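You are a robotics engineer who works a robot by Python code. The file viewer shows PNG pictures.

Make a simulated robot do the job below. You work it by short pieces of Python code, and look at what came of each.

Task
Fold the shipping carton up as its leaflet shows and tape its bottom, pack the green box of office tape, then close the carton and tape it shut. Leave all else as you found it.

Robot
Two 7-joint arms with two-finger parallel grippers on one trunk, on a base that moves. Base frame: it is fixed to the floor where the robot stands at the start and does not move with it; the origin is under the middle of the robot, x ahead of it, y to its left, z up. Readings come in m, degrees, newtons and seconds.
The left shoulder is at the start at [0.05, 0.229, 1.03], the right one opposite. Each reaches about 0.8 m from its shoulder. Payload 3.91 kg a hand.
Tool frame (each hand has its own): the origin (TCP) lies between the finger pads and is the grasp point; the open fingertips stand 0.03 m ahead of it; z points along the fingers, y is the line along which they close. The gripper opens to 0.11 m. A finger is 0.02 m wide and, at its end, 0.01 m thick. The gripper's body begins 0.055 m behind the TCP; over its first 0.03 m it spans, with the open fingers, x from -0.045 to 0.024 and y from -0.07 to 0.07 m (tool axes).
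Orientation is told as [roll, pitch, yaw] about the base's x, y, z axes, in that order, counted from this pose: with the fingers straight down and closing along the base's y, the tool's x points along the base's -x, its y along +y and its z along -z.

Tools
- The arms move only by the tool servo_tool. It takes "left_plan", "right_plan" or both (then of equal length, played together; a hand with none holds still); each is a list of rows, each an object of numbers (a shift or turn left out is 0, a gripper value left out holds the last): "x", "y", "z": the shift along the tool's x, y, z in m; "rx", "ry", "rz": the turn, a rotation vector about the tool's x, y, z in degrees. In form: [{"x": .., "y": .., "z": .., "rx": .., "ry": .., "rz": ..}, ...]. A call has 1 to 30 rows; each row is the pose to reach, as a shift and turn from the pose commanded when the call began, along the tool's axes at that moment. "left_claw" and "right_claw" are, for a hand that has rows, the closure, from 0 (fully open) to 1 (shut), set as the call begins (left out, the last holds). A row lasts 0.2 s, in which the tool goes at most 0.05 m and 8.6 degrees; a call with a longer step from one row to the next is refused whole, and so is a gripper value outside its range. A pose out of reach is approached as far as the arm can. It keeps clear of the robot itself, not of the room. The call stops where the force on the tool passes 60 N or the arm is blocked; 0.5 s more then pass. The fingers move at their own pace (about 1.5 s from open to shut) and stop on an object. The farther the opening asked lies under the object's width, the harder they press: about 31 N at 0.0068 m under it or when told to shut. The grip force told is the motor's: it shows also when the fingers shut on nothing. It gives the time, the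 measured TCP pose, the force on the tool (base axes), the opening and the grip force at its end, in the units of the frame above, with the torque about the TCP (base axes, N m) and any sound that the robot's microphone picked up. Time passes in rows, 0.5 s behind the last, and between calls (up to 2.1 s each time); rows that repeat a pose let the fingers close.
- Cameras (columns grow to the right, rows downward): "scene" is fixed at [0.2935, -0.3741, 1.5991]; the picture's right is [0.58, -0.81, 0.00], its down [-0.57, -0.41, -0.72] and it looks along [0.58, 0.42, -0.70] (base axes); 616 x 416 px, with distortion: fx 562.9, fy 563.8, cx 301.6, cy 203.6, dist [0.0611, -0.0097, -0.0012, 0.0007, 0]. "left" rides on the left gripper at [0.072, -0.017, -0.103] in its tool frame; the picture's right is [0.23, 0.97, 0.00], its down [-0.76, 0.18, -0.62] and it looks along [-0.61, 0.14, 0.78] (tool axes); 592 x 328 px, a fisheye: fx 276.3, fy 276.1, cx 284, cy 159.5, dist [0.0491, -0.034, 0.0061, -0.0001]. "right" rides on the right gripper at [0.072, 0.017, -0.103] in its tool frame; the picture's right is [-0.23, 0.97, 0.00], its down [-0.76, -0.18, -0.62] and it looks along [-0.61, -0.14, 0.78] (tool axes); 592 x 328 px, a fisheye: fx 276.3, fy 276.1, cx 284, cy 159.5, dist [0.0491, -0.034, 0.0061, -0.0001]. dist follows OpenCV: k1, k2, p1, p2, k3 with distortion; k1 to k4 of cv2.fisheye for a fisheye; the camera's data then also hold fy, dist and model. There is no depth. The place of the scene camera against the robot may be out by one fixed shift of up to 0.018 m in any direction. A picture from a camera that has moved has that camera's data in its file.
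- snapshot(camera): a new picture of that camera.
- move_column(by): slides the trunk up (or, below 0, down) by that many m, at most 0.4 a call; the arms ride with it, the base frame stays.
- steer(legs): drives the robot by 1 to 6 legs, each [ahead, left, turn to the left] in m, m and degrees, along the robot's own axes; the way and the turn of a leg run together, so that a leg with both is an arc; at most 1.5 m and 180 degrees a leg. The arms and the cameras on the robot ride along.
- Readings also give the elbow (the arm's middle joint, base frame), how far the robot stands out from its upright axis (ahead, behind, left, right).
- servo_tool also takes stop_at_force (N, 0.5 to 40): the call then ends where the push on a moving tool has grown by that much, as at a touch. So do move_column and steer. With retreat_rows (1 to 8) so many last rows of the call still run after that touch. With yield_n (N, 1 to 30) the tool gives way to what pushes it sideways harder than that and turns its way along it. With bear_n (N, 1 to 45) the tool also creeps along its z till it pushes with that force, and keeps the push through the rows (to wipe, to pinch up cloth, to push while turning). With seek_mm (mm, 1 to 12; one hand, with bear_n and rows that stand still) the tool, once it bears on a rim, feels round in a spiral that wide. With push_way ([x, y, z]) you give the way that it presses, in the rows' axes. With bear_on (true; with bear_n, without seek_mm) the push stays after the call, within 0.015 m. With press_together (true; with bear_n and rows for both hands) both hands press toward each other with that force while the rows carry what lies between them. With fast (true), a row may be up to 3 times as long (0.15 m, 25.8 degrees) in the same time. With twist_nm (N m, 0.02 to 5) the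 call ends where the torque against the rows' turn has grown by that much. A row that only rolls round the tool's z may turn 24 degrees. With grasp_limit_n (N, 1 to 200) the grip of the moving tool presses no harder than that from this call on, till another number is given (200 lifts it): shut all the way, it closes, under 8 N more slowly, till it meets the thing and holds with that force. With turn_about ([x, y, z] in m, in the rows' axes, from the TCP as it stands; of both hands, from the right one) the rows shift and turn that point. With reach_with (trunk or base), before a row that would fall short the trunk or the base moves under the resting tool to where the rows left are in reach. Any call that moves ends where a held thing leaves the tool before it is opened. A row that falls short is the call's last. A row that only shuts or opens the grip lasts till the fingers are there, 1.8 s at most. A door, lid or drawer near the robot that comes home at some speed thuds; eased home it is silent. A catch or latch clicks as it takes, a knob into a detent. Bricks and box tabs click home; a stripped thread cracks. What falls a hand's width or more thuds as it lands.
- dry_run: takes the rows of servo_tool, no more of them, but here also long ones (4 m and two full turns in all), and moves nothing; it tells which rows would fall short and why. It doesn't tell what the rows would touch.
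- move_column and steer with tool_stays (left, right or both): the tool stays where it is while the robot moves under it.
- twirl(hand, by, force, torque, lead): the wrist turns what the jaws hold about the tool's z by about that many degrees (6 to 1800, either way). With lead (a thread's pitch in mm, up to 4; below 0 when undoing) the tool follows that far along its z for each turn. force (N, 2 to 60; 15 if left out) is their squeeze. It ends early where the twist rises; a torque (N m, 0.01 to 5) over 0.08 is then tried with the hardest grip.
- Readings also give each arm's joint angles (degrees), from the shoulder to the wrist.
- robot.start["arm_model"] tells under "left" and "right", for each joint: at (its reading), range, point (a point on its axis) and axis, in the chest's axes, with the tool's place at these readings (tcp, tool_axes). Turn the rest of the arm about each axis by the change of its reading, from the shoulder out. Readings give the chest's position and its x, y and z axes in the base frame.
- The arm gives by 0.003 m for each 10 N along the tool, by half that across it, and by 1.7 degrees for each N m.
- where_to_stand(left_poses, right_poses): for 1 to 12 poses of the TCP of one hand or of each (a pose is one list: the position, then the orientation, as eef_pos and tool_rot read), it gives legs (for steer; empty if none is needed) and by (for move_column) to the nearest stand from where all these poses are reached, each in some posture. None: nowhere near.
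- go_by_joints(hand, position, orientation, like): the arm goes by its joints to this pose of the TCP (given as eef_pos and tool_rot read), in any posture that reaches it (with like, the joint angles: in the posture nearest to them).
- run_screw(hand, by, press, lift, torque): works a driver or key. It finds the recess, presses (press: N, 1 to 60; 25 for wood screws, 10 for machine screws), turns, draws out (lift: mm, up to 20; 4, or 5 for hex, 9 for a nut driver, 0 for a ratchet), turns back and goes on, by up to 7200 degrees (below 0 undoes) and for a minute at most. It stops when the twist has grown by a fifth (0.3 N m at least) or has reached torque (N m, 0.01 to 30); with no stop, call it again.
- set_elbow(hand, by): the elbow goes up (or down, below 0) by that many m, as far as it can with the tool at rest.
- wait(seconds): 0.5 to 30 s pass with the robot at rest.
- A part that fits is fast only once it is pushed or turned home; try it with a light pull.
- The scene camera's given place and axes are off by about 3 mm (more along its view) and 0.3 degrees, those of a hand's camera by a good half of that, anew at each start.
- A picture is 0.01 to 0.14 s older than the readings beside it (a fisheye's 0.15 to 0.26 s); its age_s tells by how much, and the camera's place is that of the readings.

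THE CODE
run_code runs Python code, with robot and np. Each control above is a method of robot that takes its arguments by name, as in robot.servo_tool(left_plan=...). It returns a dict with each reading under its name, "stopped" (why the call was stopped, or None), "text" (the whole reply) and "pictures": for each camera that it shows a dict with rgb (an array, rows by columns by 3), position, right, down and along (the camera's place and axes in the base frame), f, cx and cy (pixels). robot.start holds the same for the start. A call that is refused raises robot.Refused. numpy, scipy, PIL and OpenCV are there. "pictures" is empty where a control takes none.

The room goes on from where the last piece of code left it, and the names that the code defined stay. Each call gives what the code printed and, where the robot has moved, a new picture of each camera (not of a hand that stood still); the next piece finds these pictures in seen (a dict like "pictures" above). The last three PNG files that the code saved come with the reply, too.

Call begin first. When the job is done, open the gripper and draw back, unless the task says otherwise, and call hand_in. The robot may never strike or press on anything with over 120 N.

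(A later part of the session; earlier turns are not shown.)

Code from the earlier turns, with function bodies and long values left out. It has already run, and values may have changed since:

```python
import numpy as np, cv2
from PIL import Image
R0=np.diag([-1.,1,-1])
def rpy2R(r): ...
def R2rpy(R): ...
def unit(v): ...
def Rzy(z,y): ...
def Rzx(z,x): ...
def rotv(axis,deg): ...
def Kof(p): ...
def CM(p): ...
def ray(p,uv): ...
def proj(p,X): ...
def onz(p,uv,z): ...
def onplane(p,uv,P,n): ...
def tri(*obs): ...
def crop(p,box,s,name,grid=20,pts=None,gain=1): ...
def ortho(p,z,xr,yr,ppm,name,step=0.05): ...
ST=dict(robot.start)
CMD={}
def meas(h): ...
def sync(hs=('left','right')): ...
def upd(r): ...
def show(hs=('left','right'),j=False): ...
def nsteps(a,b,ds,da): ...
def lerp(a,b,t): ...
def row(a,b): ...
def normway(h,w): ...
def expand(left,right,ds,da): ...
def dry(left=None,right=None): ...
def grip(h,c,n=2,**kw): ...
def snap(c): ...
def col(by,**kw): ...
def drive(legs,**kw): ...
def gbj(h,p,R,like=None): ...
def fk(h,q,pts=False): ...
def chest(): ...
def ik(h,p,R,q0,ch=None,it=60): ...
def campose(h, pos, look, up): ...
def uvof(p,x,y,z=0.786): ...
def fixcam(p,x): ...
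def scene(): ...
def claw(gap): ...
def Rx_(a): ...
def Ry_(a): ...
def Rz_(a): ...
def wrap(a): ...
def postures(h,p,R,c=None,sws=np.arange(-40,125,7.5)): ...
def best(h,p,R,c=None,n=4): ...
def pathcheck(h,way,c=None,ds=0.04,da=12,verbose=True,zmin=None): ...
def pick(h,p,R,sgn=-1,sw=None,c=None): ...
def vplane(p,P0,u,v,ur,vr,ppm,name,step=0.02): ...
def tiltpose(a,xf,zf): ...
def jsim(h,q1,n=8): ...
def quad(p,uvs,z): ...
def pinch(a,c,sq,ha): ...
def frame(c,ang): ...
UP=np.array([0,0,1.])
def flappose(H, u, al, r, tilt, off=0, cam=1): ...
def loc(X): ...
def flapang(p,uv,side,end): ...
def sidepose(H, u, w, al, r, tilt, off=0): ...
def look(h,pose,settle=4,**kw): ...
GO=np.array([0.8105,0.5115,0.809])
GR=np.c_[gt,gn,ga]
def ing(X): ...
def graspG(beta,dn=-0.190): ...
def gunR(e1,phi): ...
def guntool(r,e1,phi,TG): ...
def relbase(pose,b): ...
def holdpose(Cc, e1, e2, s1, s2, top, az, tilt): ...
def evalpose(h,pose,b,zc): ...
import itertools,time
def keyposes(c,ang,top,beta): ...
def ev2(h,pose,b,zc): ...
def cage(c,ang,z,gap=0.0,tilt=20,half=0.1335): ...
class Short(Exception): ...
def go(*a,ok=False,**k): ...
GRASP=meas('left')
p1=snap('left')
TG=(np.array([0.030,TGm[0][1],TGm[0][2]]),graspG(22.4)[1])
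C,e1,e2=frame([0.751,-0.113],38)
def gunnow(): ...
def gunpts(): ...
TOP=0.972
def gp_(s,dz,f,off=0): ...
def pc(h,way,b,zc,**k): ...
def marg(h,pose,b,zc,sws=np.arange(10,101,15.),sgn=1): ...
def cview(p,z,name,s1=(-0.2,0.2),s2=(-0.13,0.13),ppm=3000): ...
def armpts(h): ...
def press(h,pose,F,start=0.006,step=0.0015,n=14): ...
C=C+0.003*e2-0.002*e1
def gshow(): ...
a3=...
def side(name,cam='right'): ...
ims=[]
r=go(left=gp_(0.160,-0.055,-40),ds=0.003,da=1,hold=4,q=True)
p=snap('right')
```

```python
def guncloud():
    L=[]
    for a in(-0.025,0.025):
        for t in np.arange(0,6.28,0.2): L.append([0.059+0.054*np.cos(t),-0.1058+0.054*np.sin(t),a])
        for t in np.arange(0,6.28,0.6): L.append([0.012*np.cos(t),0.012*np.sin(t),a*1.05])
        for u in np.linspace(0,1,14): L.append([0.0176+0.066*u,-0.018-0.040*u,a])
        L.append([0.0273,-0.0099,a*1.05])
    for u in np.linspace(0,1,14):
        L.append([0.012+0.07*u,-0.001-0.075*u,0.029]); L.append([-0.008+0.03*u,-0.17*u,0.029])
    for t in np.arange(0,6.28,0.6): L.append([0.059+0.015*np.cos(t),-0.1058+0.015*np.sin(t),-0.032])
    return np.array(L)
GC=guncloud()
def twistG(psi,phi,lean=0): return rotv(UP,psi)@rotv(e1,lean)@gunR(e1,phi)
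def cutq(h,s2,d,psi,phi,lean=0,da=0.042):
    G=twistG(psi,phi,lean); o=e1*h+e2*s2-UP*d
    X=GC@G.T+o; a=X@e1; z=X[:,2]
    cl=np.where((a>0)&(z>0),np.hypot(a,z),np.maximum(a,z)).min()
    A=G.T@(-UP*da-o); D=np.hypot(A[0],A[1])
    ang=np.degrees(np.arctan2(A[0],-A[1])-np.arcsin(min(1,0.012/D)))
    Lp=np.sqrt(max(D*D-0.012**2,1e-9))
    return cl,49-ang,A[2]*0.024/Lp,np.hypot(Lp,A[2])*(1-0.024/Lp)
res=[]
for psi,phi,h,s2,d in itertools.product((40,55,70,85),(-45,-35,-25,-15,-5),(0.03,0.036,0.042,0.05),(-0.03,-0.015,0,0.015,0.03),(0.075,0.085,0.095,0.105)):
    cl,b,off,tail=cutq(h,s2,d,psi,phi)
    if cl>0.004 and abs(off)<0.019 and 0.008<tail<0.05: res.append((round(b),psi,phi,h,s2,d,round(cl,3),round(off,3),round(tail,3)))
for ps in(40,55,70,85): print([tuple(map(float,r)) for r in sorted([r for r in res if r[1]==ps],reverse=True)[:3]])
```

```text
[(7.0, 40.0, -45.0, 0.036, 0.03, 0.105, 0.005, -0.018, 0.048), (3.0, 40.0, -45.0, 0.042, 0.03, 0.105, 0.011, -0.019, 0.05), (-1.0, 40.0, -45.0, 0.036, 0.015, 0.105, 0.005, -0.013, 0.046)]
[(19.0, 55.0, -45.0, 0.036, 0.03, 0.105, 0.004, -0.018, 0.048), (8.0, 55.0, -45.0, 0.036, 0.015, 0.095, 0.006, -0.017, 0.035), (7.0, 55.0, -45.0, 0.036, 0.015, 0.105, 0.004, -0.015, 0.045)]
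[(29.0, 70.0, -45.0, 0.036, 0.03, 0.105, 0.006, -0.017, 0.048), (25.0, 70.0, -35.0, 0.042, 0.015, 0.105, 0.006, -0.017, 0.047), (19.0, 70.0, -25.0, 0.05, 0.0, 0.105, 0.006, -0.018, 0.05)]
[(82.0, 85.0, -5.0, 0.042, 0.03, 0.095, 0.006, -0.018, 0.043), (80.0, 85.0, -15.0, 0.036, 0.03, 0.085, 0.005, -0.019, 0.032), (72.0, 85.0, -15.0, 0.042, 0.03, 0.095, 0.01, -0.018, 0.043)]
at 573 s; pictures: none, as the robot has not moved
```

```python
WALL=0.122
def tw(h,s2,d,psi,phi):
    G=twistG(psi,phi); o=C+e1*(WALL+h)+e2*s2+UP*(TOP-d); return o+G@TG[0],G@TG[1]
keys=[(0.045,0,0.062,20,-45),(0.047,0,0.07,45,-48),(0.046,0.005,0.08,70,-50),(0.043,0.01,0.088,86,-50),(0.043,0.01,0.088,87,-25),(0.043,0.01,0.088,87,0)]
for k in keys: print(k,np.round(cutq(*k),3),np.round(loc(tw(*k)[0]-tw(*k)[1][:,2]*.19),2))
dry(left=[tw(*k) for k in keys])
H4=holdpose(C,e1,e2,-0.09,0.062,TOP,80,48)
w=[(CMD['right'][0]+UP*0.04+e2*0.04-e1*0.03,None),(H4[0]+UP*0.05+e2*0.03,H4[1]),(H4[0]+UP*0.015,H4[1])]
r=dry(right=w)
if 'every' in r['text']:
    go(right=w,ds=0.015,hold=2,q=True); press('right',H4,9)
```

```text
(0.045, 0, 0.062, 20, -45) [  0.024 -45.823  -0.008   0.022] [ 0.26 -0.23  1.12]
(0.047, 0, 0.07, 45, -48) [  0.02  -32.856  -0.019   0.023] [ 0.16 -0.26  1.1 ]
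(0.046, 0.005, 0.08, 70, -50) [ 0.017  0.461 -0.029  0.021] [ 0.06 -0.23  1.08]
(0.043, 0.01, 0.088, 86, -50) [ 0.016 22.57  -0.023  0.029] [-0.01 -0.19  1.08]
(0.043, 0.01, 0.088, 87, -25) [ 0.015 48.454 -0.023  0.029] [-0.02 -0.08  1.14]
(0.043, 0.01, 0.088, 87, 0) [ 0.009 73.454 -0.023  0.029] [-0.02  0.03  1.15]
every row is in reach
every row is in reach
r p [ 0.7253 -0.2354  1.0014] r [0.4, 48.3, -61.8] F [0.3, -0.4, 9.1] T [0.13, 0.05, -0.02] gap 0.0 g 7.8
at 584 s; pictures: scene, right
```

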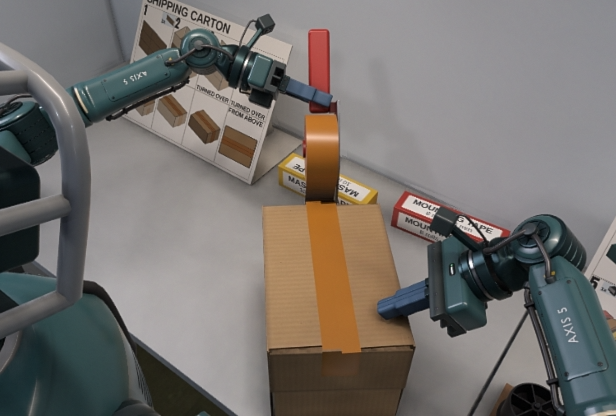

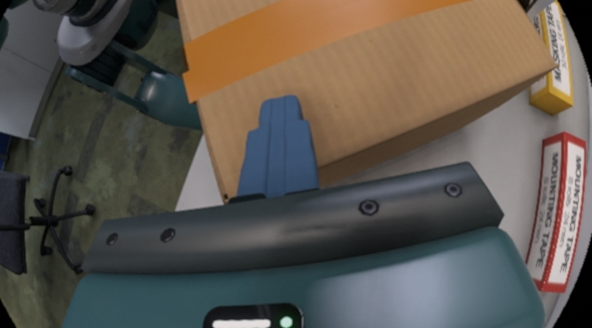

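```python
def gs2():
    F=np.array(ST['left_contact_force'])+[0,0,4.1]; print(np.round(loc(gunnow()[0])-[0,0,TOP],3),'F',np.round([F@e1,F@e2,F[2]],1),ST['left_torque'],ST['right_contact_force']); return F
for k in keys[:4]+[(0.043,0.01,0.088,87,f) for f in(-38,-25,-12)]:
    r=go(left=tw(*k),ds=0.01,da=2.5,hold=2,q=True); print(k,end=' '); F=gs2()
    if 'heard' in r['text'] or np.linalg.norm(F)>6: break
```

```text
(0.045, 0, 0.062, 20, -45) [ 0.167  0.    -0.06 ] F [-0.2 -0.5 -0.2] [0.23, -0.12, 0.01] [-0.8, -0.1, 8.3]
(0.047, 0, 0.07, 45, -48) [ 0.167  0.001 -0.071] F [ 0.   0.  -1.3] [0.31, -0.01, -0.03] [0.8, -0.2, 8.4]
>> ['left hand out of reach, approached as far as the arm can: row 5 (row 5: joint 5 at its end (1 is at the shoulder); short by 0.005 m and 2.0 degrees)']
Traceback (most recent call last):
  File "code112", line 5, in <module>
    r=go(left=tw(*k),ds=0.01,da=2.5,hold=2,q=True); print(k,end=' '); F=gs2()
  File "code77", line 7, in go
    if 'out of reach' in r['text'] and not ok: raise Short('out of reach')
                                               ^^^^^^^^^^^^^^^^^^^^^^^^^^^
Short: out of reach
at 591 s; pictures: scene, left
```

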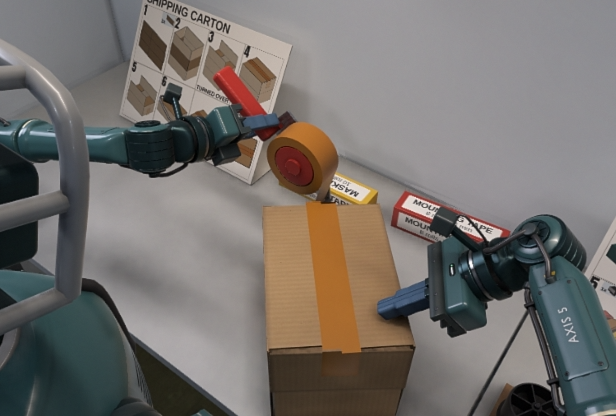

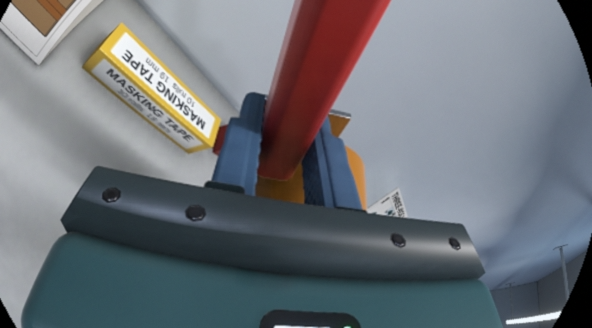

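```python
show(['left'],True); gs2()
for k in[(0.046,0.005,0.075,57,-49),(0.046,0.005,0.08,70,-50),(0.046,0.005,0.08,70,-35),(0.043,0.01,0.088,86,-50),(0.043,0.01,0.088,86,-30),(0.043,0.01,0.088,87,-10)]:
    print(k,np.round(cutq(*k),3))
    for r in postures('left',*tw(*k),sws=[20,50,80,110]):
        if r[2][5]>0: print('   sw',r[1],np.round(r[2]),np.round(r[3],2))
```

```text
l p [0.8666 0.1098 1.0477] r [71.2, 37.4, -116.3] F [0.2, -0.2, -4.2] T [0.3, 0.06, 0.01] gap 0.022 g 30.9 J [71.9, 49.0, -71.3, 122.2, -164.1, 61.5, 120.2] el [0.5741, 0.4271, 1.0457]
[ 0.166  0.005 -0.073] F [ 0.   0.3 -0.1] [0.3, 0.06, 0.01] [1.2, 0.1, 9.2]
(0.046, 0.005, 0.075, 57, -49) [  0.018 -14.397  -0.027   0.02 ]
   sw 20 [  31.    9.  -18.  123. -175.   74.   66.] [0.53 0.25 0.85]
   sw 50 [  44.   32.  -38.  123. -170.   70.   94.] [0.56 0.36 0.92]
   sw 80 [  71.   47.  -71.  123. -167.   65.  122.] [0.57 0.43 1.04]
   sw 110 [ 109.   46. -115.  123. -167.   58.  152.] [0.58 0.42 1.17]
(0.046, 0.005, 0.08, 70, -50) [ 0.017  0.461 -0.029  0.021]
   sw 20 [ 27.   4. -25. 127. 163.  81.  75.] [0.52 0.22 0.84]
   sw 50 [ 43.  25. -44. 127. 173.  87. 102.] [0.56 0.33 0.91]
   sw 80 [  69.   40.  -73.  127. -176.   87.  129.] [0.6  0.39 1.02]
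   sw 110 [ 103.   39. -109.  127. -165.   83.  156.] [0.61 0.39 1.16]
(0.046, 0.005, 0.08, 70, -35) [ 0.013 15.461 -0.029  0.021]
   sw 20 [ 36.  -6. -29. 119. 155.  90.  60.] [0.56 0.17 0.87]
   sw 50 [ 52.  14. -46. 119. 172.  98.  85.] [0.61 0.27 0.93]
   sw 80 [  75.   28.  -70.  119. -170.   97.  112.] [0.64 0.34 1.04]
   sw 110 [ 103.   30. -101.  119. -153.   89.  136.] [0.63 0.35 1.17]
(0.043, 0.01, 0.088, 86, -50) [ 0.016 22.57  -0.023  0.029]
   sw 20 [ 26.  -6. -36. 123. 135.  90.  83.] [0.51 0.17 0.84]
   sw 50 [ 44.  13. -53. 123. 152. 106. 105.] [0.58 0.26 0.9 ]
   sw 80 [ 68.  25. -76. 123. 175. 114. 132.] [0.63 0.32 1.01]
   sw 110 [  97.   25. -103.  123. -160.  110.  161.] [0.65 0.32 1.14]
(0.043, 0.01, 0.088, 86, -30) [ 0.015 42.57  -0.023  0.029]
   sw 20 [ 38. -18. -35. 107. 130.  98.  65.] [0.55 0.11 0.89]
   sw 50 [ 55.  -0. -51. 107. 153. 113.  84.] [0.62 0.19 0.94]
   sw 80 [  75.   11.  -72.  107. -177.  118.  111.] [0.66 0.25 1.04]
   sw 110 [  99.   14.  -96.  107. -149.  111.  136.] [0.66 0.26 1.16]
(0.043, 0.01, 0.088, 87, -10) [ 0.014 63.454 -0.023  0.029]
   sw 20 [ 50. -28. -32.  82. 124. 100.  55.] [0.58 0.05 0.95]
   sw 50 [ 63. -13. -50.  82. 151. 113.  70.] [0.63 0.12 0.98]
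   sw 80 [  80.   -4.  -71.   82. -177.  118.   91.] [0.67 0.17 1.06]
   sw 110 [  99.   -1.  -93.   82. -146.  111.  112.] [0.67 0.18 1.16]
at 591 s; pictures: none, as the robot has not moved
```

```python
go(left=tw(0.047,0.0,0.075,55,-38),ds=0.01,da=2.5,hold=1,q=True)
upd(robot.set_elbow(hand='left',by=0.14)); show(['left'],True)
ks=[(0.046,0.005,0.08,66,-35),(0.045,0.01,0.086,76,-32),(0.043,0.012,0.088,83,-28),(0.043,0.012,0.088,84,-15)]
dry(left=[tw(*k) for k in ks])
for k in ks:
    r=go(left=tw(*k),ds=0.01,da=2.5,hold=2,q=True); print(k,np.round(cutq(*k),3),end=' '); F=gs2()
    if 'heard' in r['text'] or np.linalg.norm(F)>6: break
show(['left'],True)
```

```text
l p [0.8676 0.0854 1.0653] r [63.9, 46.9, -120.8] F [0.3, -0.1, -4.3] T [0.26, 0.09, -0.01] gap 0.022 g 30.9 J [115.5, 40.2, -115.5, 120.3, -156.1, 60.2, 139.5] el [0.5923, 0.3937, 1.205]
every row is in reach
>> ['heard: snap']
(0.046, 0.005, 0.08, 66, -35) [ 0.012 10.802 -0.027  0.022] [ 0.166  0.004 -0.08 ] F [ 0.1  0.5 -0.1] [0.26, 0.13, 0.03] [-0.1, 0.4, 9.3]
l p [0.8507 0.067  1.0654] r [61.5, 49.3, -111.8] F [0.4, -0.3, -4.2] T [0.26, 0.13, 0.03] gap 0.022 g 30.7 J [115.0, 30.2, -112.9, 119.8, -149.7, 78.9, 143.2] el [0.6173, 0.3455, 1.2147]
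at 595 s; pictures: scene, left
```

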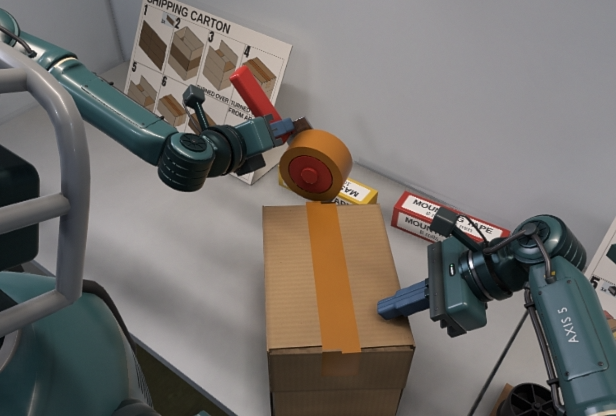

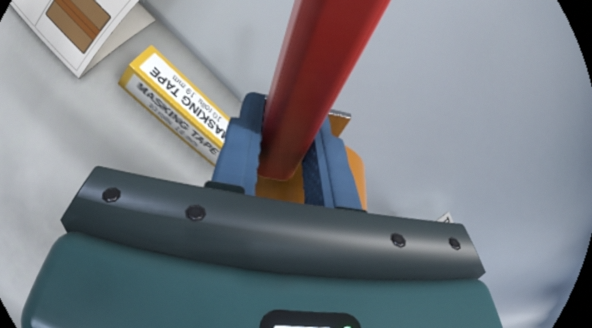

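```python
go(left=[tw(0.07,-0.01,0.07,55,-36),tw(0.09,-0.06,0.02,30,-30),tw(0.06,-0.17,-0.02,10,-20)],ds=0.012,da=3,q=True); gs2(); show(['left'],True)
go(right=(H4[0]+UP*0.05+e2*0.03,H4[1]),ds=0.008,q=True)
p=look('right',[(a3[0]+UP*0.04+e2*0.02,a3[1]),a3],ds=0.015,ok=True); crop(p,(180,0,400,130),5,'b.png',gain=1.5)
vplane(p,C+e2*0.025+UP*TOP,e1,UP,(0.08,0.22),(-0.11,0.05),5000,'a.png',0.01)
```

```text
[ 0.182 -0.173  0.022] F [0.1 0.4 0.2] [0.17, -0.08, 0.0] [-0.1, -0.2, 9.4]
l p [0.8018 0.1705 1.184 ] r [43.6, 60.5, 177.7] F [0.3, -0.3, -3.9] T [0.17, -0.08, 0.0] gap 0.022 g 31.0 J [134.3, 69.4, -113.9, 113.4, -58.0, 32.2, 9.5] el [0.4618, 0.4871, 1.1875]
>> ['right hand out of reach, approached as far as the arm can: row 14 (row 14: joint 4, 6 at its end (1 is at the shoulder); short by 0.006 m and 2.0 degrees)']
at 606 s; pictures: scene, right, left, b.png, a.png
```

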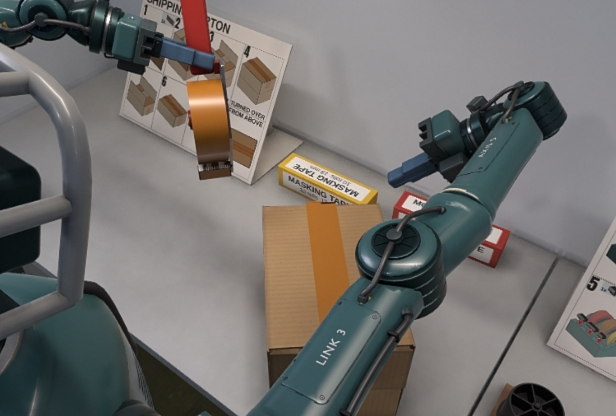

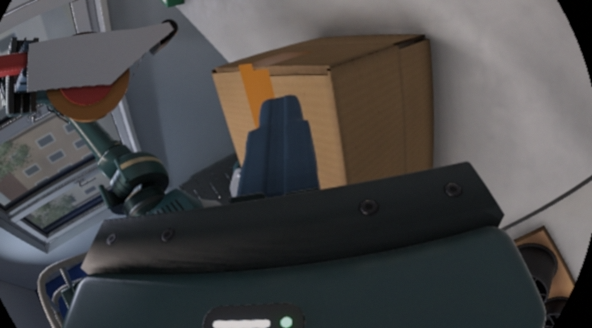

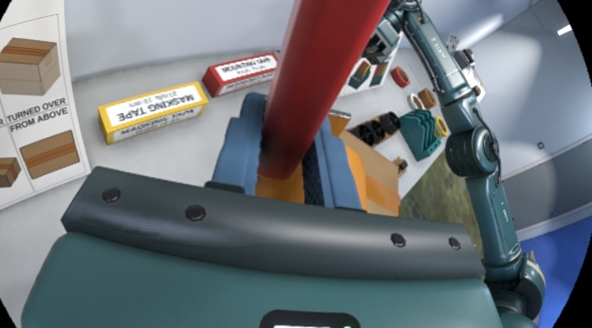

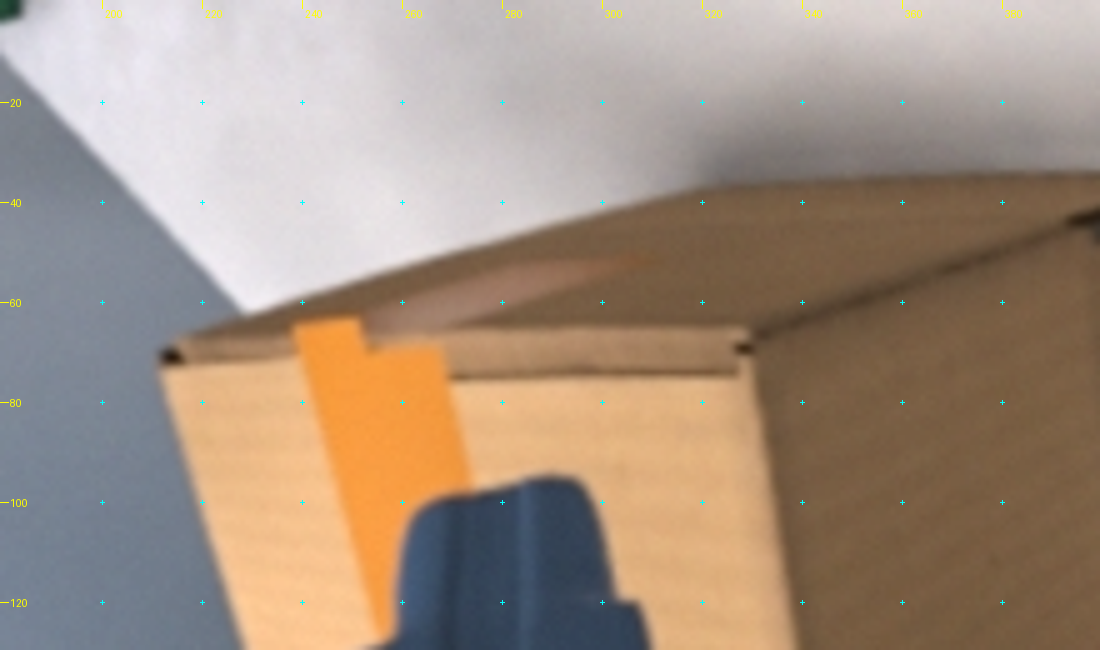

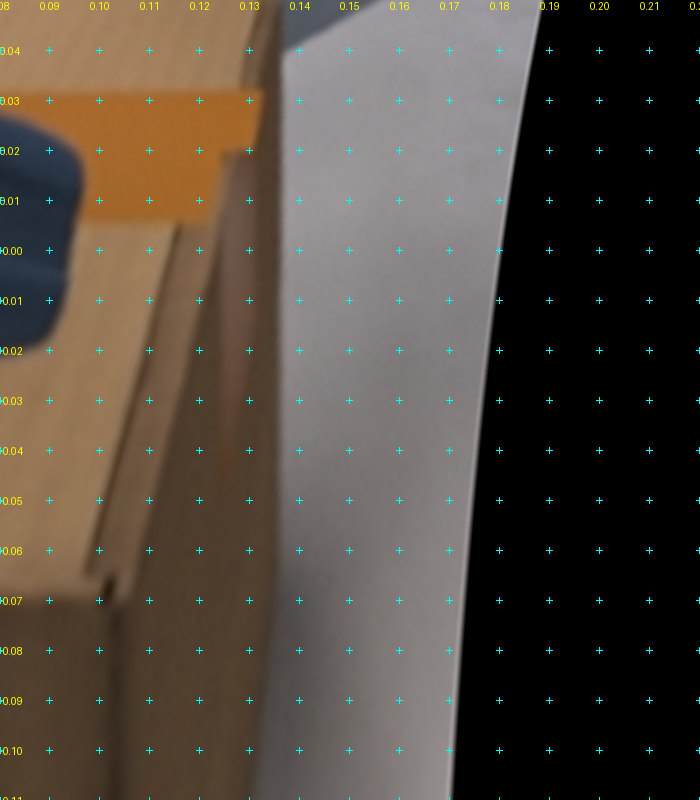

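```python
go(right=([0.74,-0.36,1.10],rotv([0,0,1],-100)@rotv([0,1,0],45)@R0),ds=0.02,q=True)
pn=snap('left'); Image.fromarray(np.hstack([p1['rgb'][:220,200:420],pn['rgb'][:220,200:420]])).resize((1320,660)).save('a.png')
col(0.08,tool_stays='both')
gput=(GO+GR@TG[0],GR@TG[1]); print(gput[0],GRASP[0])
mid=(np.array([0.78,0.31,1.02]),gput[1])
for t in np.linspace(0,1,6):
    p,R=lerp(CMD['left'],mid,t); G=R@TG[1].T; print(np.round(p-G@TG[0],3),np.round(p,2))
dry(left=[mid,(gput[0]+UP*0.02,gput[1])]); show(j=True)
```

```text
l p [0.8034 0.1687 1.1825] r [43.6, 60.3, 177.8] F [0.3, -0.7, -3.6] T [0.16, -0.11, 0.01] gap 0.022 g 31.1
r p [ 0.7387 -0.3605  1.1   ] r [-0.3, 44.8, -99.7] F [0.1, -0.1, 0.7] T [0.03, 0.03, -0.01] gap 0.0 g 7.7
chest [0.3108, -0.0195, 1.1859]
[0.8095 0.318  0.8193] [0.8111 0.3182 0.8193]
[0.786 0.134 0.993] [0.8  0.17 1.18]
[0.761 0.226 0.962] [0.8  0.2  1.15]
[0.748 0.316 0.953] [0.79 0.23 1.12]
[0.748 0.397 0.961] [0.79 0.25 1.08]
[0.759 0.461 0.983] [0.78 0.28 1.05]
[0.781 0.504 1.01 ] [0.78 0.31 1.02]
every row is in reach
l p [0.8034 0.1687 1.1825] r [43.6, 60.3, 177.8] F [0.3, -0.7, -3.6] T [0.16, -0.11, 0.01] gap 0.022 g 31.1 J [127.1, 72.2, -119.4, 118.5, -63.3, 22.2, 6.1] el [0.4613, 0.4981, 1.2414]
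r p [ 0.7387 -0.3605  1.1   ] r [-0.3, 44.8, -99.7] F [0.1, -0.1, 0.7] T [0.03, 0.03, -0.01] gap 0.0 g 7.7 J [111.3, 80.2, -105.5, 96.4, -44.7, 76.5, -68.2] el [0.421, -0.5487, 1.2093]
at 611 s; pictures: scene, right, a.png
```

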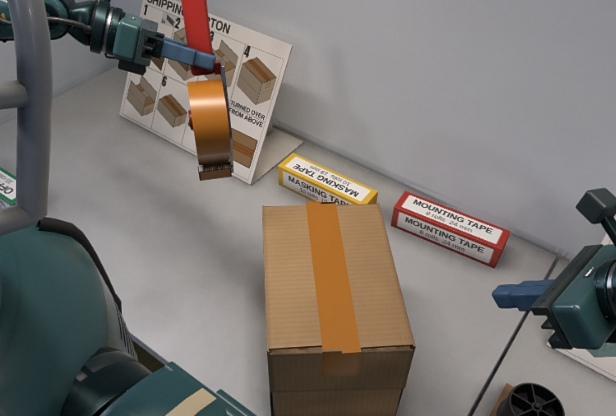

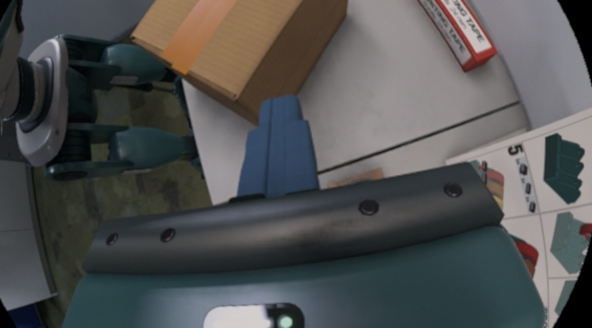

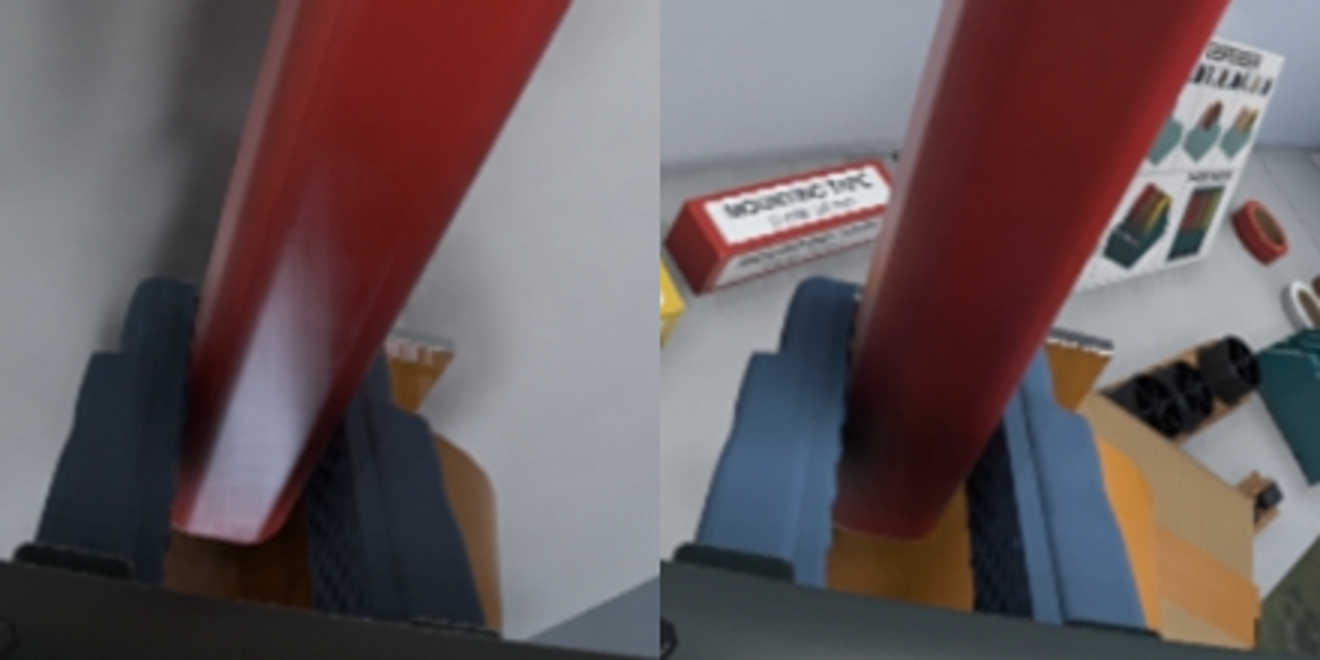

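```python
go(left=[mid,(gput[0]+UP*0.02,gput[1])],ds=0.015,da=4,hold=2)
go(left=(gput[0]-UP*0.004,gput[1]),ds=0.002,stop_at_force=3)
go(left=(CMD['left'][0]-UP*0.001,None),hold=2)
grip('left',claw(0.036),4)
go(left=(CMD['left'][0]-gput[1][:,2]*0.07,None),ds=0.008)
go(left=([0.80,0.22,1.06],rotv([0,0,1],70)@rotv([0,1,0],20)@R0),lc=0,hold=3)
SB=scene(); crop(SB,(230,170,440,416),4,'a.png')
```

```text
l p [0.8092 0.3192 0.8398] r [0.1, -22.3, 98.6] F [-0.2, 0.0, -3.2] T [-0.27, -0.1, 0.0] gap 0.022 g 31.0
l p [0.8117 0.3178 0.8199] r [0.1, -22.3, 98.6] F [-0.5, -0.6, -1.7] T [-0.28, -0.13, 0.02] gap 0.022 g 31.0
STOPPED stopped in row 12 (left hand): the force on the tool changed by as much as was asked; the commanded pose now lies on the row's line, as far along as the tool got
l p [0.8115 0.3174 0.8199] r [0.0, -22.4, 98.6] F [0.9, 0.8, 1.1] T [-0.23, -0.14, -0.02] gap 0.022 g 30.8
l p [0.8114 0.3173 0.8199] r [0.1, -22.3, 98.6] F [-0.2, 0.0, -0.1] T [0.01, 0.04, 0.01] gap 0.0361 g 0.1
l p [0.814  0.2913 0.8816] r [0.2, -22.2, 98.5] F [0.1, 0.4, 0.3] T [-0.02, 0.02, 0.01] gap 0.0361 g 0.1
l p [0.7953 0.2228 1.0581] r [-0.1, 19.8, 69.7] F [0.1, 0.6, -0.7] T [0.0, -0.01, 0.0] gap 0.1097 g 0.0
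at 632 s; pictures: scene, left, a.png
```

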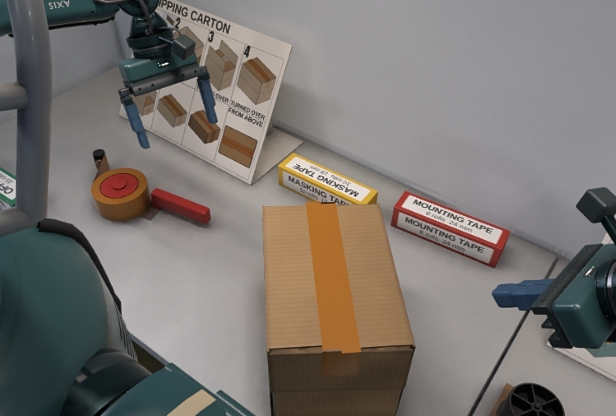

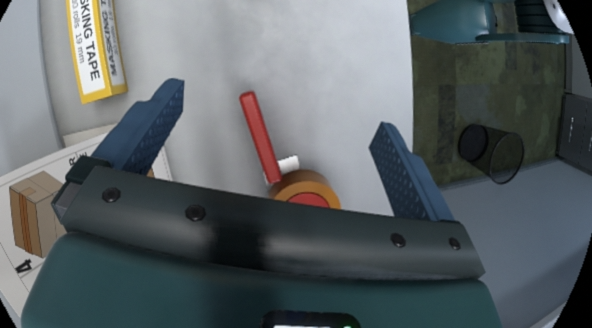

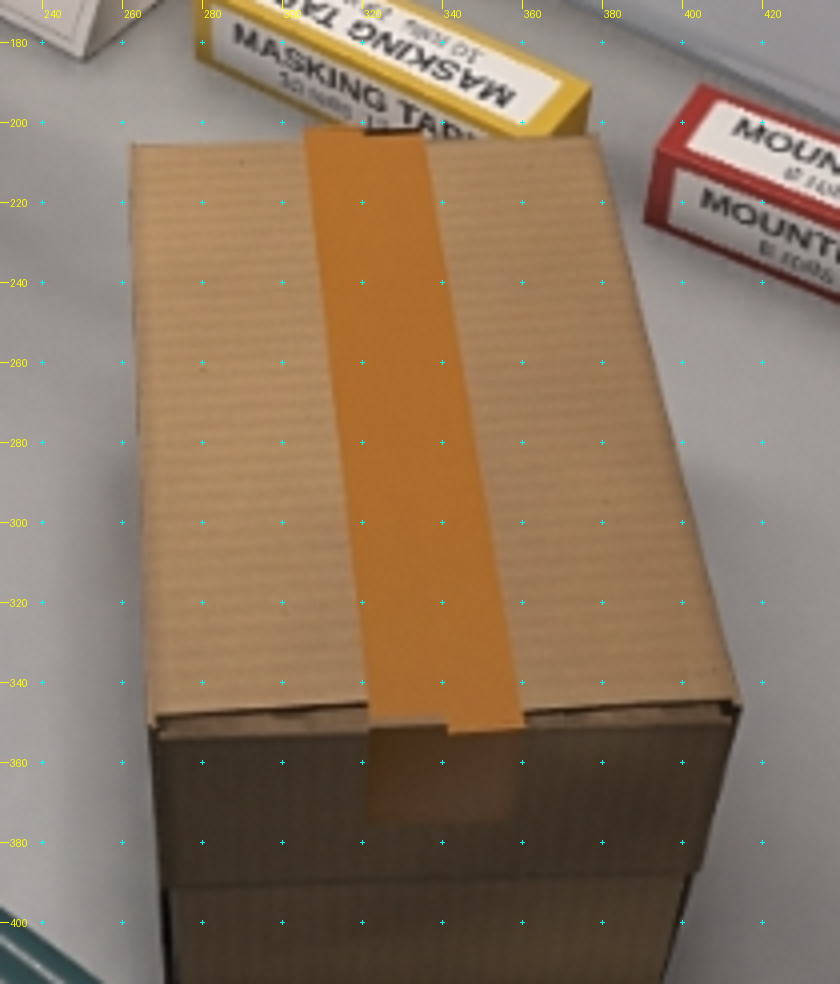

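```python
P=quad(SB,[(267,349),(262.3,205.5),(379,203.3),(414.5,345.5)],0.971); c0=P.mean(0)[:2]; print(c0)
col(0.07,tool_stays='both')
a0=38.8; c0=c0+np.array([-0.002,0.002]); c1=np.array([0.70,-0.07]); a1=89
W=[cage(c0+(c1-c0)*t,a0+(a1-a0)*t,0.925,0.0,tilt=10) for t in np.linspace(0,1,8)]
w0=cage(c0,a0,0.925,0.016,tilt=10); w1=cage(c0,a0,1.03,0.016,tilt=10)
r=dry(left=[w1[0],w0[0]]+[w[0] for w in W],right=[w1[1],w0[1]]+[w[1] for w in W])
```

```text
[ 0.5891 -0.1295  0.971 ] side 0.257 dir 39.9 ang 92.7
[0.7861 0.035  0.971 ] side 0.184 dir -53.0 ang 87.1
[ 0.897  -0.1124  0.971 ] side 0.256 dir -140.1 ang 92.9
[ 0.7007 -0.2764  0.971 ] side 0.185 dir 127.2 ang 87.3
[ 0.7432 -0.1208]
l p [0.7975 0.2227 1.0574] r [-0.1, 19.8, 69.7] F [-0.2, -0.1, -0.8] T [-0.01, 0.03, 0.0] gap 0.1097 g 0.1
r p [ 0.7408 -0.3589  1.0996] r [-0.1, 44.8, -99.7] F [0.0, 0.5, -0.2] T [0.0, 0.0, 0.02] gap 0.0 g 8.7
chest [0.3105, -0.0191, 1.2544]
every row is in reach
at 633 s; pictures: scene
```

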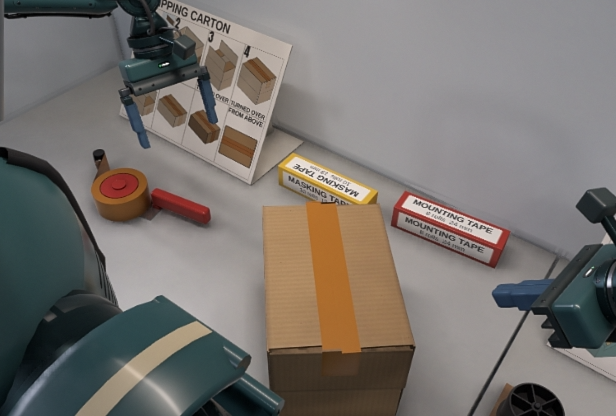

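```python
go(left=w1[0],right=w1[1],lc=0,rc=0,ds=0.02,hold=3,q=True)
go(left=w0[0],right=w0[1],ds=0.012,hold=1)
def clampF(ang):
    u=np.array([np.cos(np.radians(ang)),np.sin(np.radians(ang)),0]); return (np.array(ST['left_contact_force'])-np.array(ST['right_contact_force']))@u/2
for g in(0.004,0.001,-0.001,-0.003):
    w=cage(c0,a0,0.925,g,tilt=10); go(left=w[0],right=w[1],ds=0.004,hold=3,q=True); print(g,clampF(a0))
    if clampF(a0)>1.2: break
W=[cage(c0+(c1-c0)*t,a0+(a1-a0)*t,0.925,g,tilt=10) for t in np.linspace(0,1,8)]
go(left=[w[0] for w in W[1:]],right=[w[1] for w in W[1:]],ds=0.006,hold=3)
w=cage(c1,a1,0.925,0.03,tilt=10); w2=cage(c1,a1,0.99,0.07,tilt=35)
go(left=[w[0],w2[0]],right=[w[1],w2[1]],ds=0.012,hold=3)
show(j=True)
```

```text
l p [ 0.8691 -0.0157  0.9567] r [0.2, 10.1, 39.3] F [0.6, 1.0, -0.7] T [0.01, -0.03, -0.01] gap 0.1097 g 0.1
r p [ 0.6135 -0.224   0.9568] r [0.1, 10.2, -141.1] F [-0.8, -0.5, -0.4] T [0.02, 0.01, -0.02] gap 0.1099 g 0.2
0.004 -0.2574948723693146
0.001 0.2506415245457842
-0.001 3.2328827256258292
l p [0.6999 0.0775 0.9536] r [-0.1, 9.7, 88.8] F [-0.3, 5.1, 0.7] T [0.13, -0.02, -0.07] gap 0.1097 g 0.1
r p [ 0.6963 -0.2192  0.9557] r [-0.1, 9.7, -91.2] F [0.0, -5.3, 0.3] T [-0.15, 0.01, 0.03] gap 0.1099 g 0.0
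l p [0.7016 0.1591 1.0166] r [-0.1, 34.8, 88.9] F [0.1, -0.5, -0.4] T [0.02, 0.0, -0.01] gap 0.1097 g 0.1
r p [ 0.6957 -0.299   1.0166] r [-0.1, 35.0, -91.0] F [0.0, -0.4, 0.0] T [-0.01, -0.04, -0.03] gap 0.1099 g 0.0
l p [0.7016 0.1591 1.0166] r [-0.1, 34.8, 88.9] F [0.1, -0.5, -0.4] T [0.02, 0.0, -0.01] gap 0.1097 g 0.1 J [90.5, 65.4, -108.0, 115.9, -69.3, 49.3, -53.0] el [0.513, 0.4831, 1.2581]
r p [ 0.6957 -0.299   1.0166] r [-0.1, 35.0, -91.0] F [0.0, -0.4, 0.0] T [-0.01, -0.04, -0.03] gap 0.1099 g 0.0 J [94.2, 77.1, -111.8, 110.1, -60.8, 57.0, -71.0] el [0.4429, -0.5485, 1.2611]
at 653 s; pictures: scene, right, left
```

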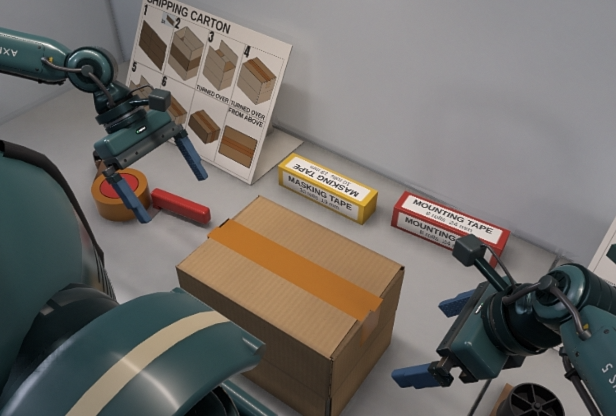

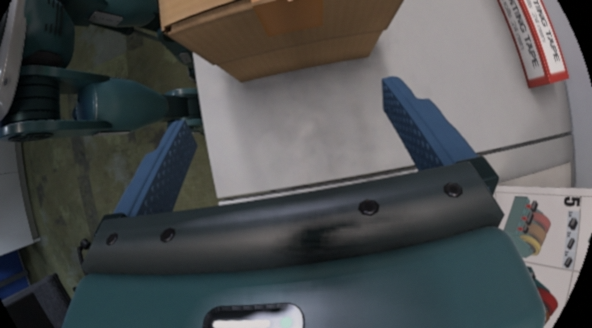

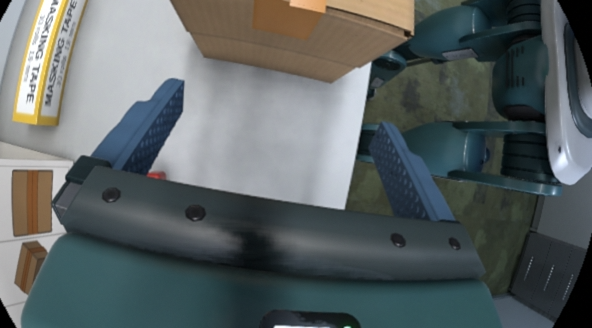

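```python
SB=scene(); crop(SB,(160,180,420,416),4,'a.png')
P=quad(SB,[(176,265),(259.5,195),(404.5,266.5),(331,360)],0.971); c1=P.mean(0)[:2]+np.array([-0.002,0.002]); print(c1)
def flip(c,ang,z,th,gap,tilt):
    u=np.array([np.cos(np.radians(ang)),np.sin(np.radians(ang)),0]); Rr=rotv(-u,th); o=[]
    for sg in(1,-1):
        t=np.radians(tilt); zz=-u*sg; x=-UP
        z2=zz*np.cos(t)+x*np.sin(t); x2=x*np.cos(t)-zz*np.sin(t)   # tilt>0: fingers lean toward tool +x
        R=Rr@Rzx(z2,x2); tip=np.array([c[0],c[1],z])+u*sg*(0.1335+0.008*abs(np.sin(t))+gap)
        o.append((tip-0.03*R[:,2],R))
    return o
col(-0.09,tool_stays='both')
prep=[flip(c1,89,0.99,th,0.06,tl) for th,tl in((180,-25),(135,-12),(90,0),(45,8),(0,12))]+[flip(c1,89,0.897,0,0.03,12)]
turn=[flip(c1,89,0.897,0,0,12),flip(c1,89,0.96,0,0,8)]+[flip(c1,89,0.96,th,0,8-16*th/180) for th in(45,90,135,180)]+[flip(c1,89,0.855,180,0,-15)]
dry(left=[w[0] for w in prep+turn],right=[w[1] for w in prep+turn])
```

```text
[0.6203 0.0596 0.971 ] side 0.182 dir -1.8 ang 87.6
[0.8023 0.0538 0.971 ] side 0.260 dir -89.1 ang 92.7
[ 0.8063 -0.2061  0.971 ] side 0.183 dir 179.0 ang 88.1
[ 0.6229 -0.2029  0.971 ] side 0.262 dir 90.6 ang 91.6
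[ 0.711  -0.0719]
l p [0.7023 0.1591 1.018 ] r [0.0, 34.8, 88.9] F [0.3, -0.6, 0.7] T [0.03, -0.01, 0.01] gap 0.1097 g 0.1
r p [ 0.6957 -0.2994  1.0167] r [-0.1, 34.9, -91.1] F [-0.2, -0.3, 0.2] T [0.04, 0.01, -0.01] gap 0.1099 g 0.0
chest [0.31, -0.0197, 1.1733]
left hand would fall short: row 5, 6, 7, 8, 9 (row 5: joint 7 at its end (1 is at the shoulder); short by 0.001 m and 63.0 degrees; another posture of the arm reaches the last pose; with reach_with the robot looks for a place from which the rows are in reach)
at 655 s; pictures: scene, a.png
```

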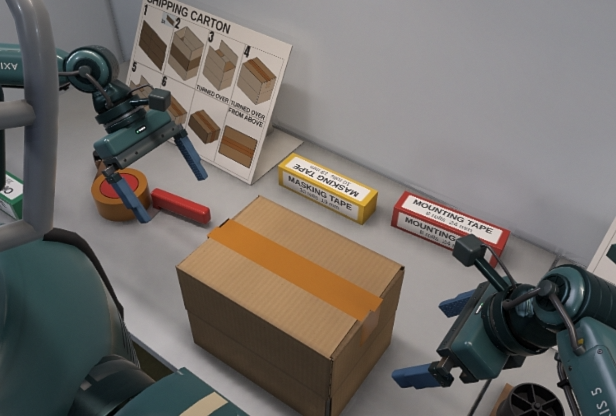

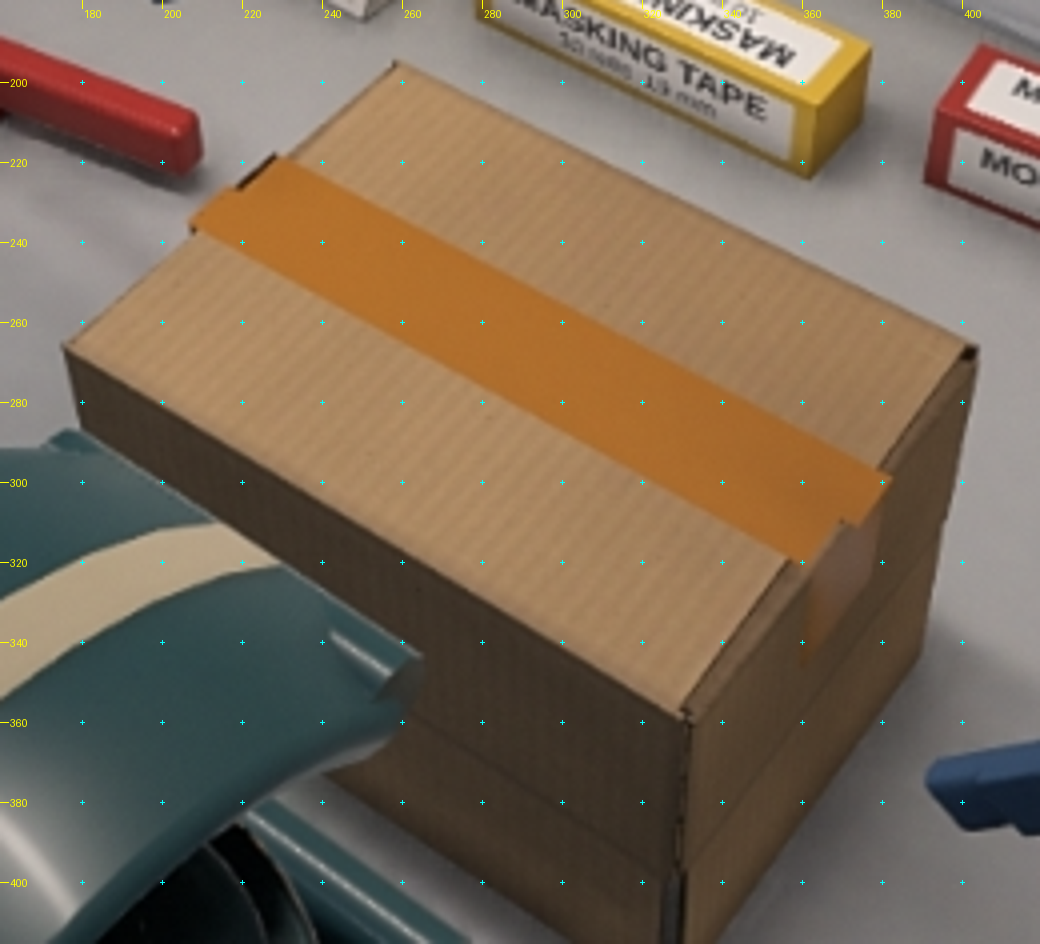

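```python
for i,h in enumerate(('left','right')):
    print(h)
    for w in prep+turn:
        r=[r for r in postures(h,*w[i],sws=[80]) if r[2][5]>0][0]; print('  ',np.round(r[2]),np.round(r[3],2))
```

```text
left
   [ 55.  69. -65. 109. -42.  55. -76.] [0.47 0.49 1.11]
   [ 51.  62. -66.  96. -24.  67. -51.] [0.49 0.48 1.08]
   [ 39.  64. -60. 100. -15.  60. -15.] [0.46 0.48 1.06]
   [ 35.  68. -55. 107. -21.  51.  35.] [0.44 0.49 1.07]
   [ 45.  67. -61. 105. -28.  56.  88.] [0.46 0.49 1.09]
   [ 38.  58. -64.  96. -31.  53.  78.] [0.48 0.46 1.04]
   [ 41.  55. -68.  98. -32.  48.  80.] [0.49 0.45 1.03]
   [ 45.  59. -67. 104. -27.  48.  83.] [0.49 0.47 1.05]
   [ 41.  59. -66. 104. -19.  46.  30.] [0.48 0.47 1.05]
   [ 42.  57. -67. 100. -17.  51. -18.] [0.49 0.46 1.04]
   [ 45.  57. -68.  99. -20.  53. -59.] [0.5  0.46 1.05]
   [ 45.  59. -67. 104. -27.  48. -97.] [0.49 0.47 1.05]
   [  38.   53.  -68.   93.  -35.   49. -102.] [0.49 0.44 1.02]
right
   [ 38.  79. -48. 101. -35.  68. -88.] [ 0.42 -0.55  1.12]
   [ 42.  70. -56.  88. -21.  82. -56.] [ 0.45 -0.54  1.09]
   [ 25.  71. -43.  91. -14.  75. -16.] [ 0.42 -0.54  1.08]
   [ 14.  75. -31.  98. -18.  67.  32.] [ 0.4  -0.55  1.09]
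   [ 29.  75. -43.  96. -23.  71.  82.] [ 0.42 -0.55  1.1 ]
   [ 26.  66. -49.  89. -28.  68.  74.] [ 0.43 -0.52  1.05]
   [ 28.  64. -52.  93. -29.  63.  75.] [ 0.44 -0.52  1.05]
   [ 31.  69. -51.  99. -23.  62.  78.] [ 0.44 -0.53  1.07]
   [ 25.  68. -48.  99. -18.  61.  28.] [ 0.43 -0.53  1.06]
   [ 29.  66. -51.  95. -16.  66. -19.] [ 0.44 -0.53  1.06]
   [ 33.  66. -54.  94. -19.  68. -61.] [ 0.45 -0.53  1.06]
   [  31.   69.  -51.   99.  -23.   62. -102.] [ 0.44 -0.53  1.07]
   [  27.   61.  -54.   88.  -33.   62. -107.] [ 0.45 -0.51  1.03]
at 655 s; pictures: none, as the robot has not moved
```

```python
go(left=[w[0] for w in prep[:5]],right=[w[1] for w in prep[:5]],ds=0.02,da=7); show(j=True)
go(left=prep[5][0],right=prep[5][1],ds=0.012,hold=4); show(j=True)
pl=snap('left'); pr=snap('right')
vplane(pl,[0,c1[1]+0.1335,0],[1,0,0],[0,0,1],(0.58,0.84),(0.84,1.0),3000,'a.png')
vplane(pr,[0,c1[1]-0.1335,0],[1,0,0],[0,0,1],(0.58,0.84),(0.84,1.0),3000,'b.png')
```

```text
l p [0.715  0.1517 0.9943] r [-1.1, -78.1, -89.9] F [0.0, 0.4, 0.5] T [0.05, 0.01, -0.01] gap 0.1097 g 0.0
r p [ 0.7071 -0.2963  0.9943] r [-0.1, -78.0, 89.3] F [-0.3, -0.5, 0.1] T [-0.02, -0.01, 0.02] gap 0.1099 g 0.1
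l p [0.715  0.1517 0.9943] r [-1.1, -78.1, -89.9] F [0.0, 0.4, 0.5] T [0.05, 0.01, -0.01] gap 0.1097 g 0.0 J [96.2, 67.4, -124.2, 105.2, 1.9, 51.1, 63.6] el [0.5027, 0.4881, 1.1768]
r p [ 0.7071 -0.2963  0.9943] r [-0.1, -78.0, 89.3] F [-0.3, -0.5, 0.1] T [-0.02, -0.01, 0.02] gap 0.1099 g 0.1 J [94.9, 76.6, -121.7, 95.4, -3.9, 67.6, 65.5] el [0.4431, -0.5483, 1.171]
l p [0.7126 0.1212 0.9006] r [-0.2, -78.2, -90.8] F [-0.4, 0.9, -0.5] T [-0.02, -0.01, 0.0] gap 0.1097 g 0.0
r p [ 0.7088 -0.2655  0.9036] r [-0.9, -78.2, 90.1] F [-0.4, -0.3, -0.9] T [0.0, 0.04, 0.0] gap 0.1099 g 0.1
l p [0.7126 0.1212 0.9006] r [-0.2, -78.2, -90.8] F [-0.4, 0.9, -0.5] T [-0.02, -0.01, 0.0] gap 0.1097 g 0.0 J [78.2, 57.3, -120.0, 96.2, 8.0, 48.1, 48.1] el [0.5429, 0.4569, 1.133]
r p [ 0.7088 -0.2655  0.9036] r [-0.9, -78.2, 90.1] F [-0.4, -0.3, -0.9] T [0.0, 0.04, 0.0] gap 0.1099 g 0.1 J [79.5, 65.8, -121.7, 88.1, 3.8, 63.2, 49.3] el [0.4927, -0.5255, 1.1392]
at 666 s; pictures: scene, right, left, a.png, b.png
```

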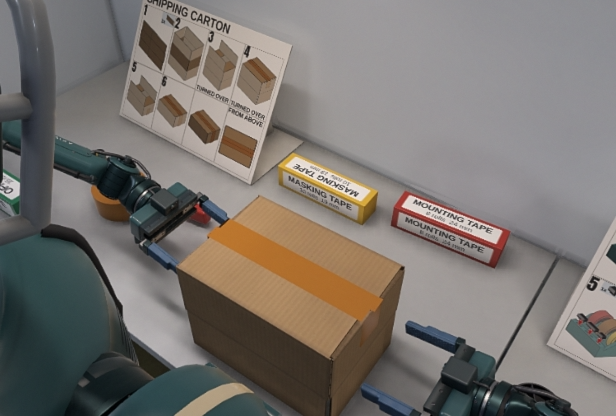

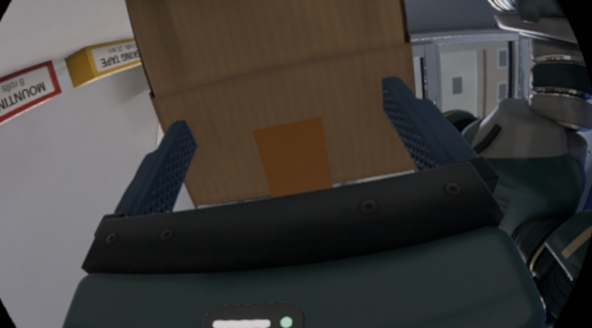

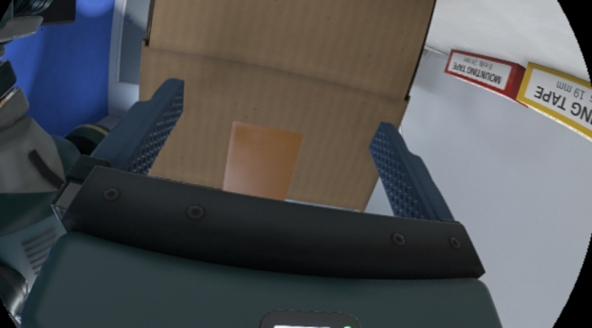

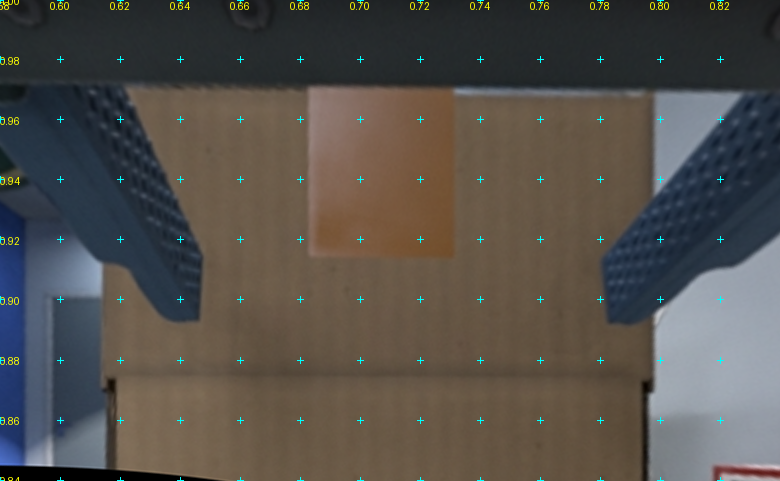

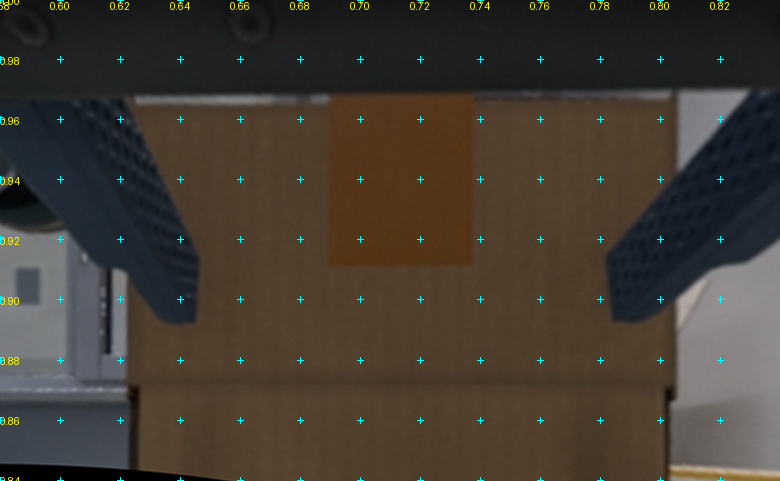

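```python
g=0.006
for i in range(10):
    w=flip(c1,89,0.898,0,g,12); go(left=w[0],right=w[1],ds=0.005,hold=3,q=True); f=clampF(89); print(round(g,4),round(f,1))
    if f>7: break
    g-=0.002 if f<3 else 0.001
w=flip(c1,89,0.96,0,g,8); go(left=w[0],right=w[1],ds=0.008,hold=3); print(clampF(89))
```

```text
0.006 -0.2
0.004 -0.1
0.002 0.4
0.0 1.8
-0.002 7.5
l p [0.7138 0.0924 0.9635] r [-0.5, -82.1, -90.4] F [0.2, 7.0, -0.4] T [0.04, -0.07, -0.04] gap 0.1097 g 0.1
r p [ 0.7084 -0.2367  0.9637] r [-0.2, -81.8, 89.5] F [0.1, -5.4, -0.9] T [0.01, 0.04, 0.09] gap 0.1099 g 0.0
6.19992833029149
at 674 s; pictures: scene, right, left
```

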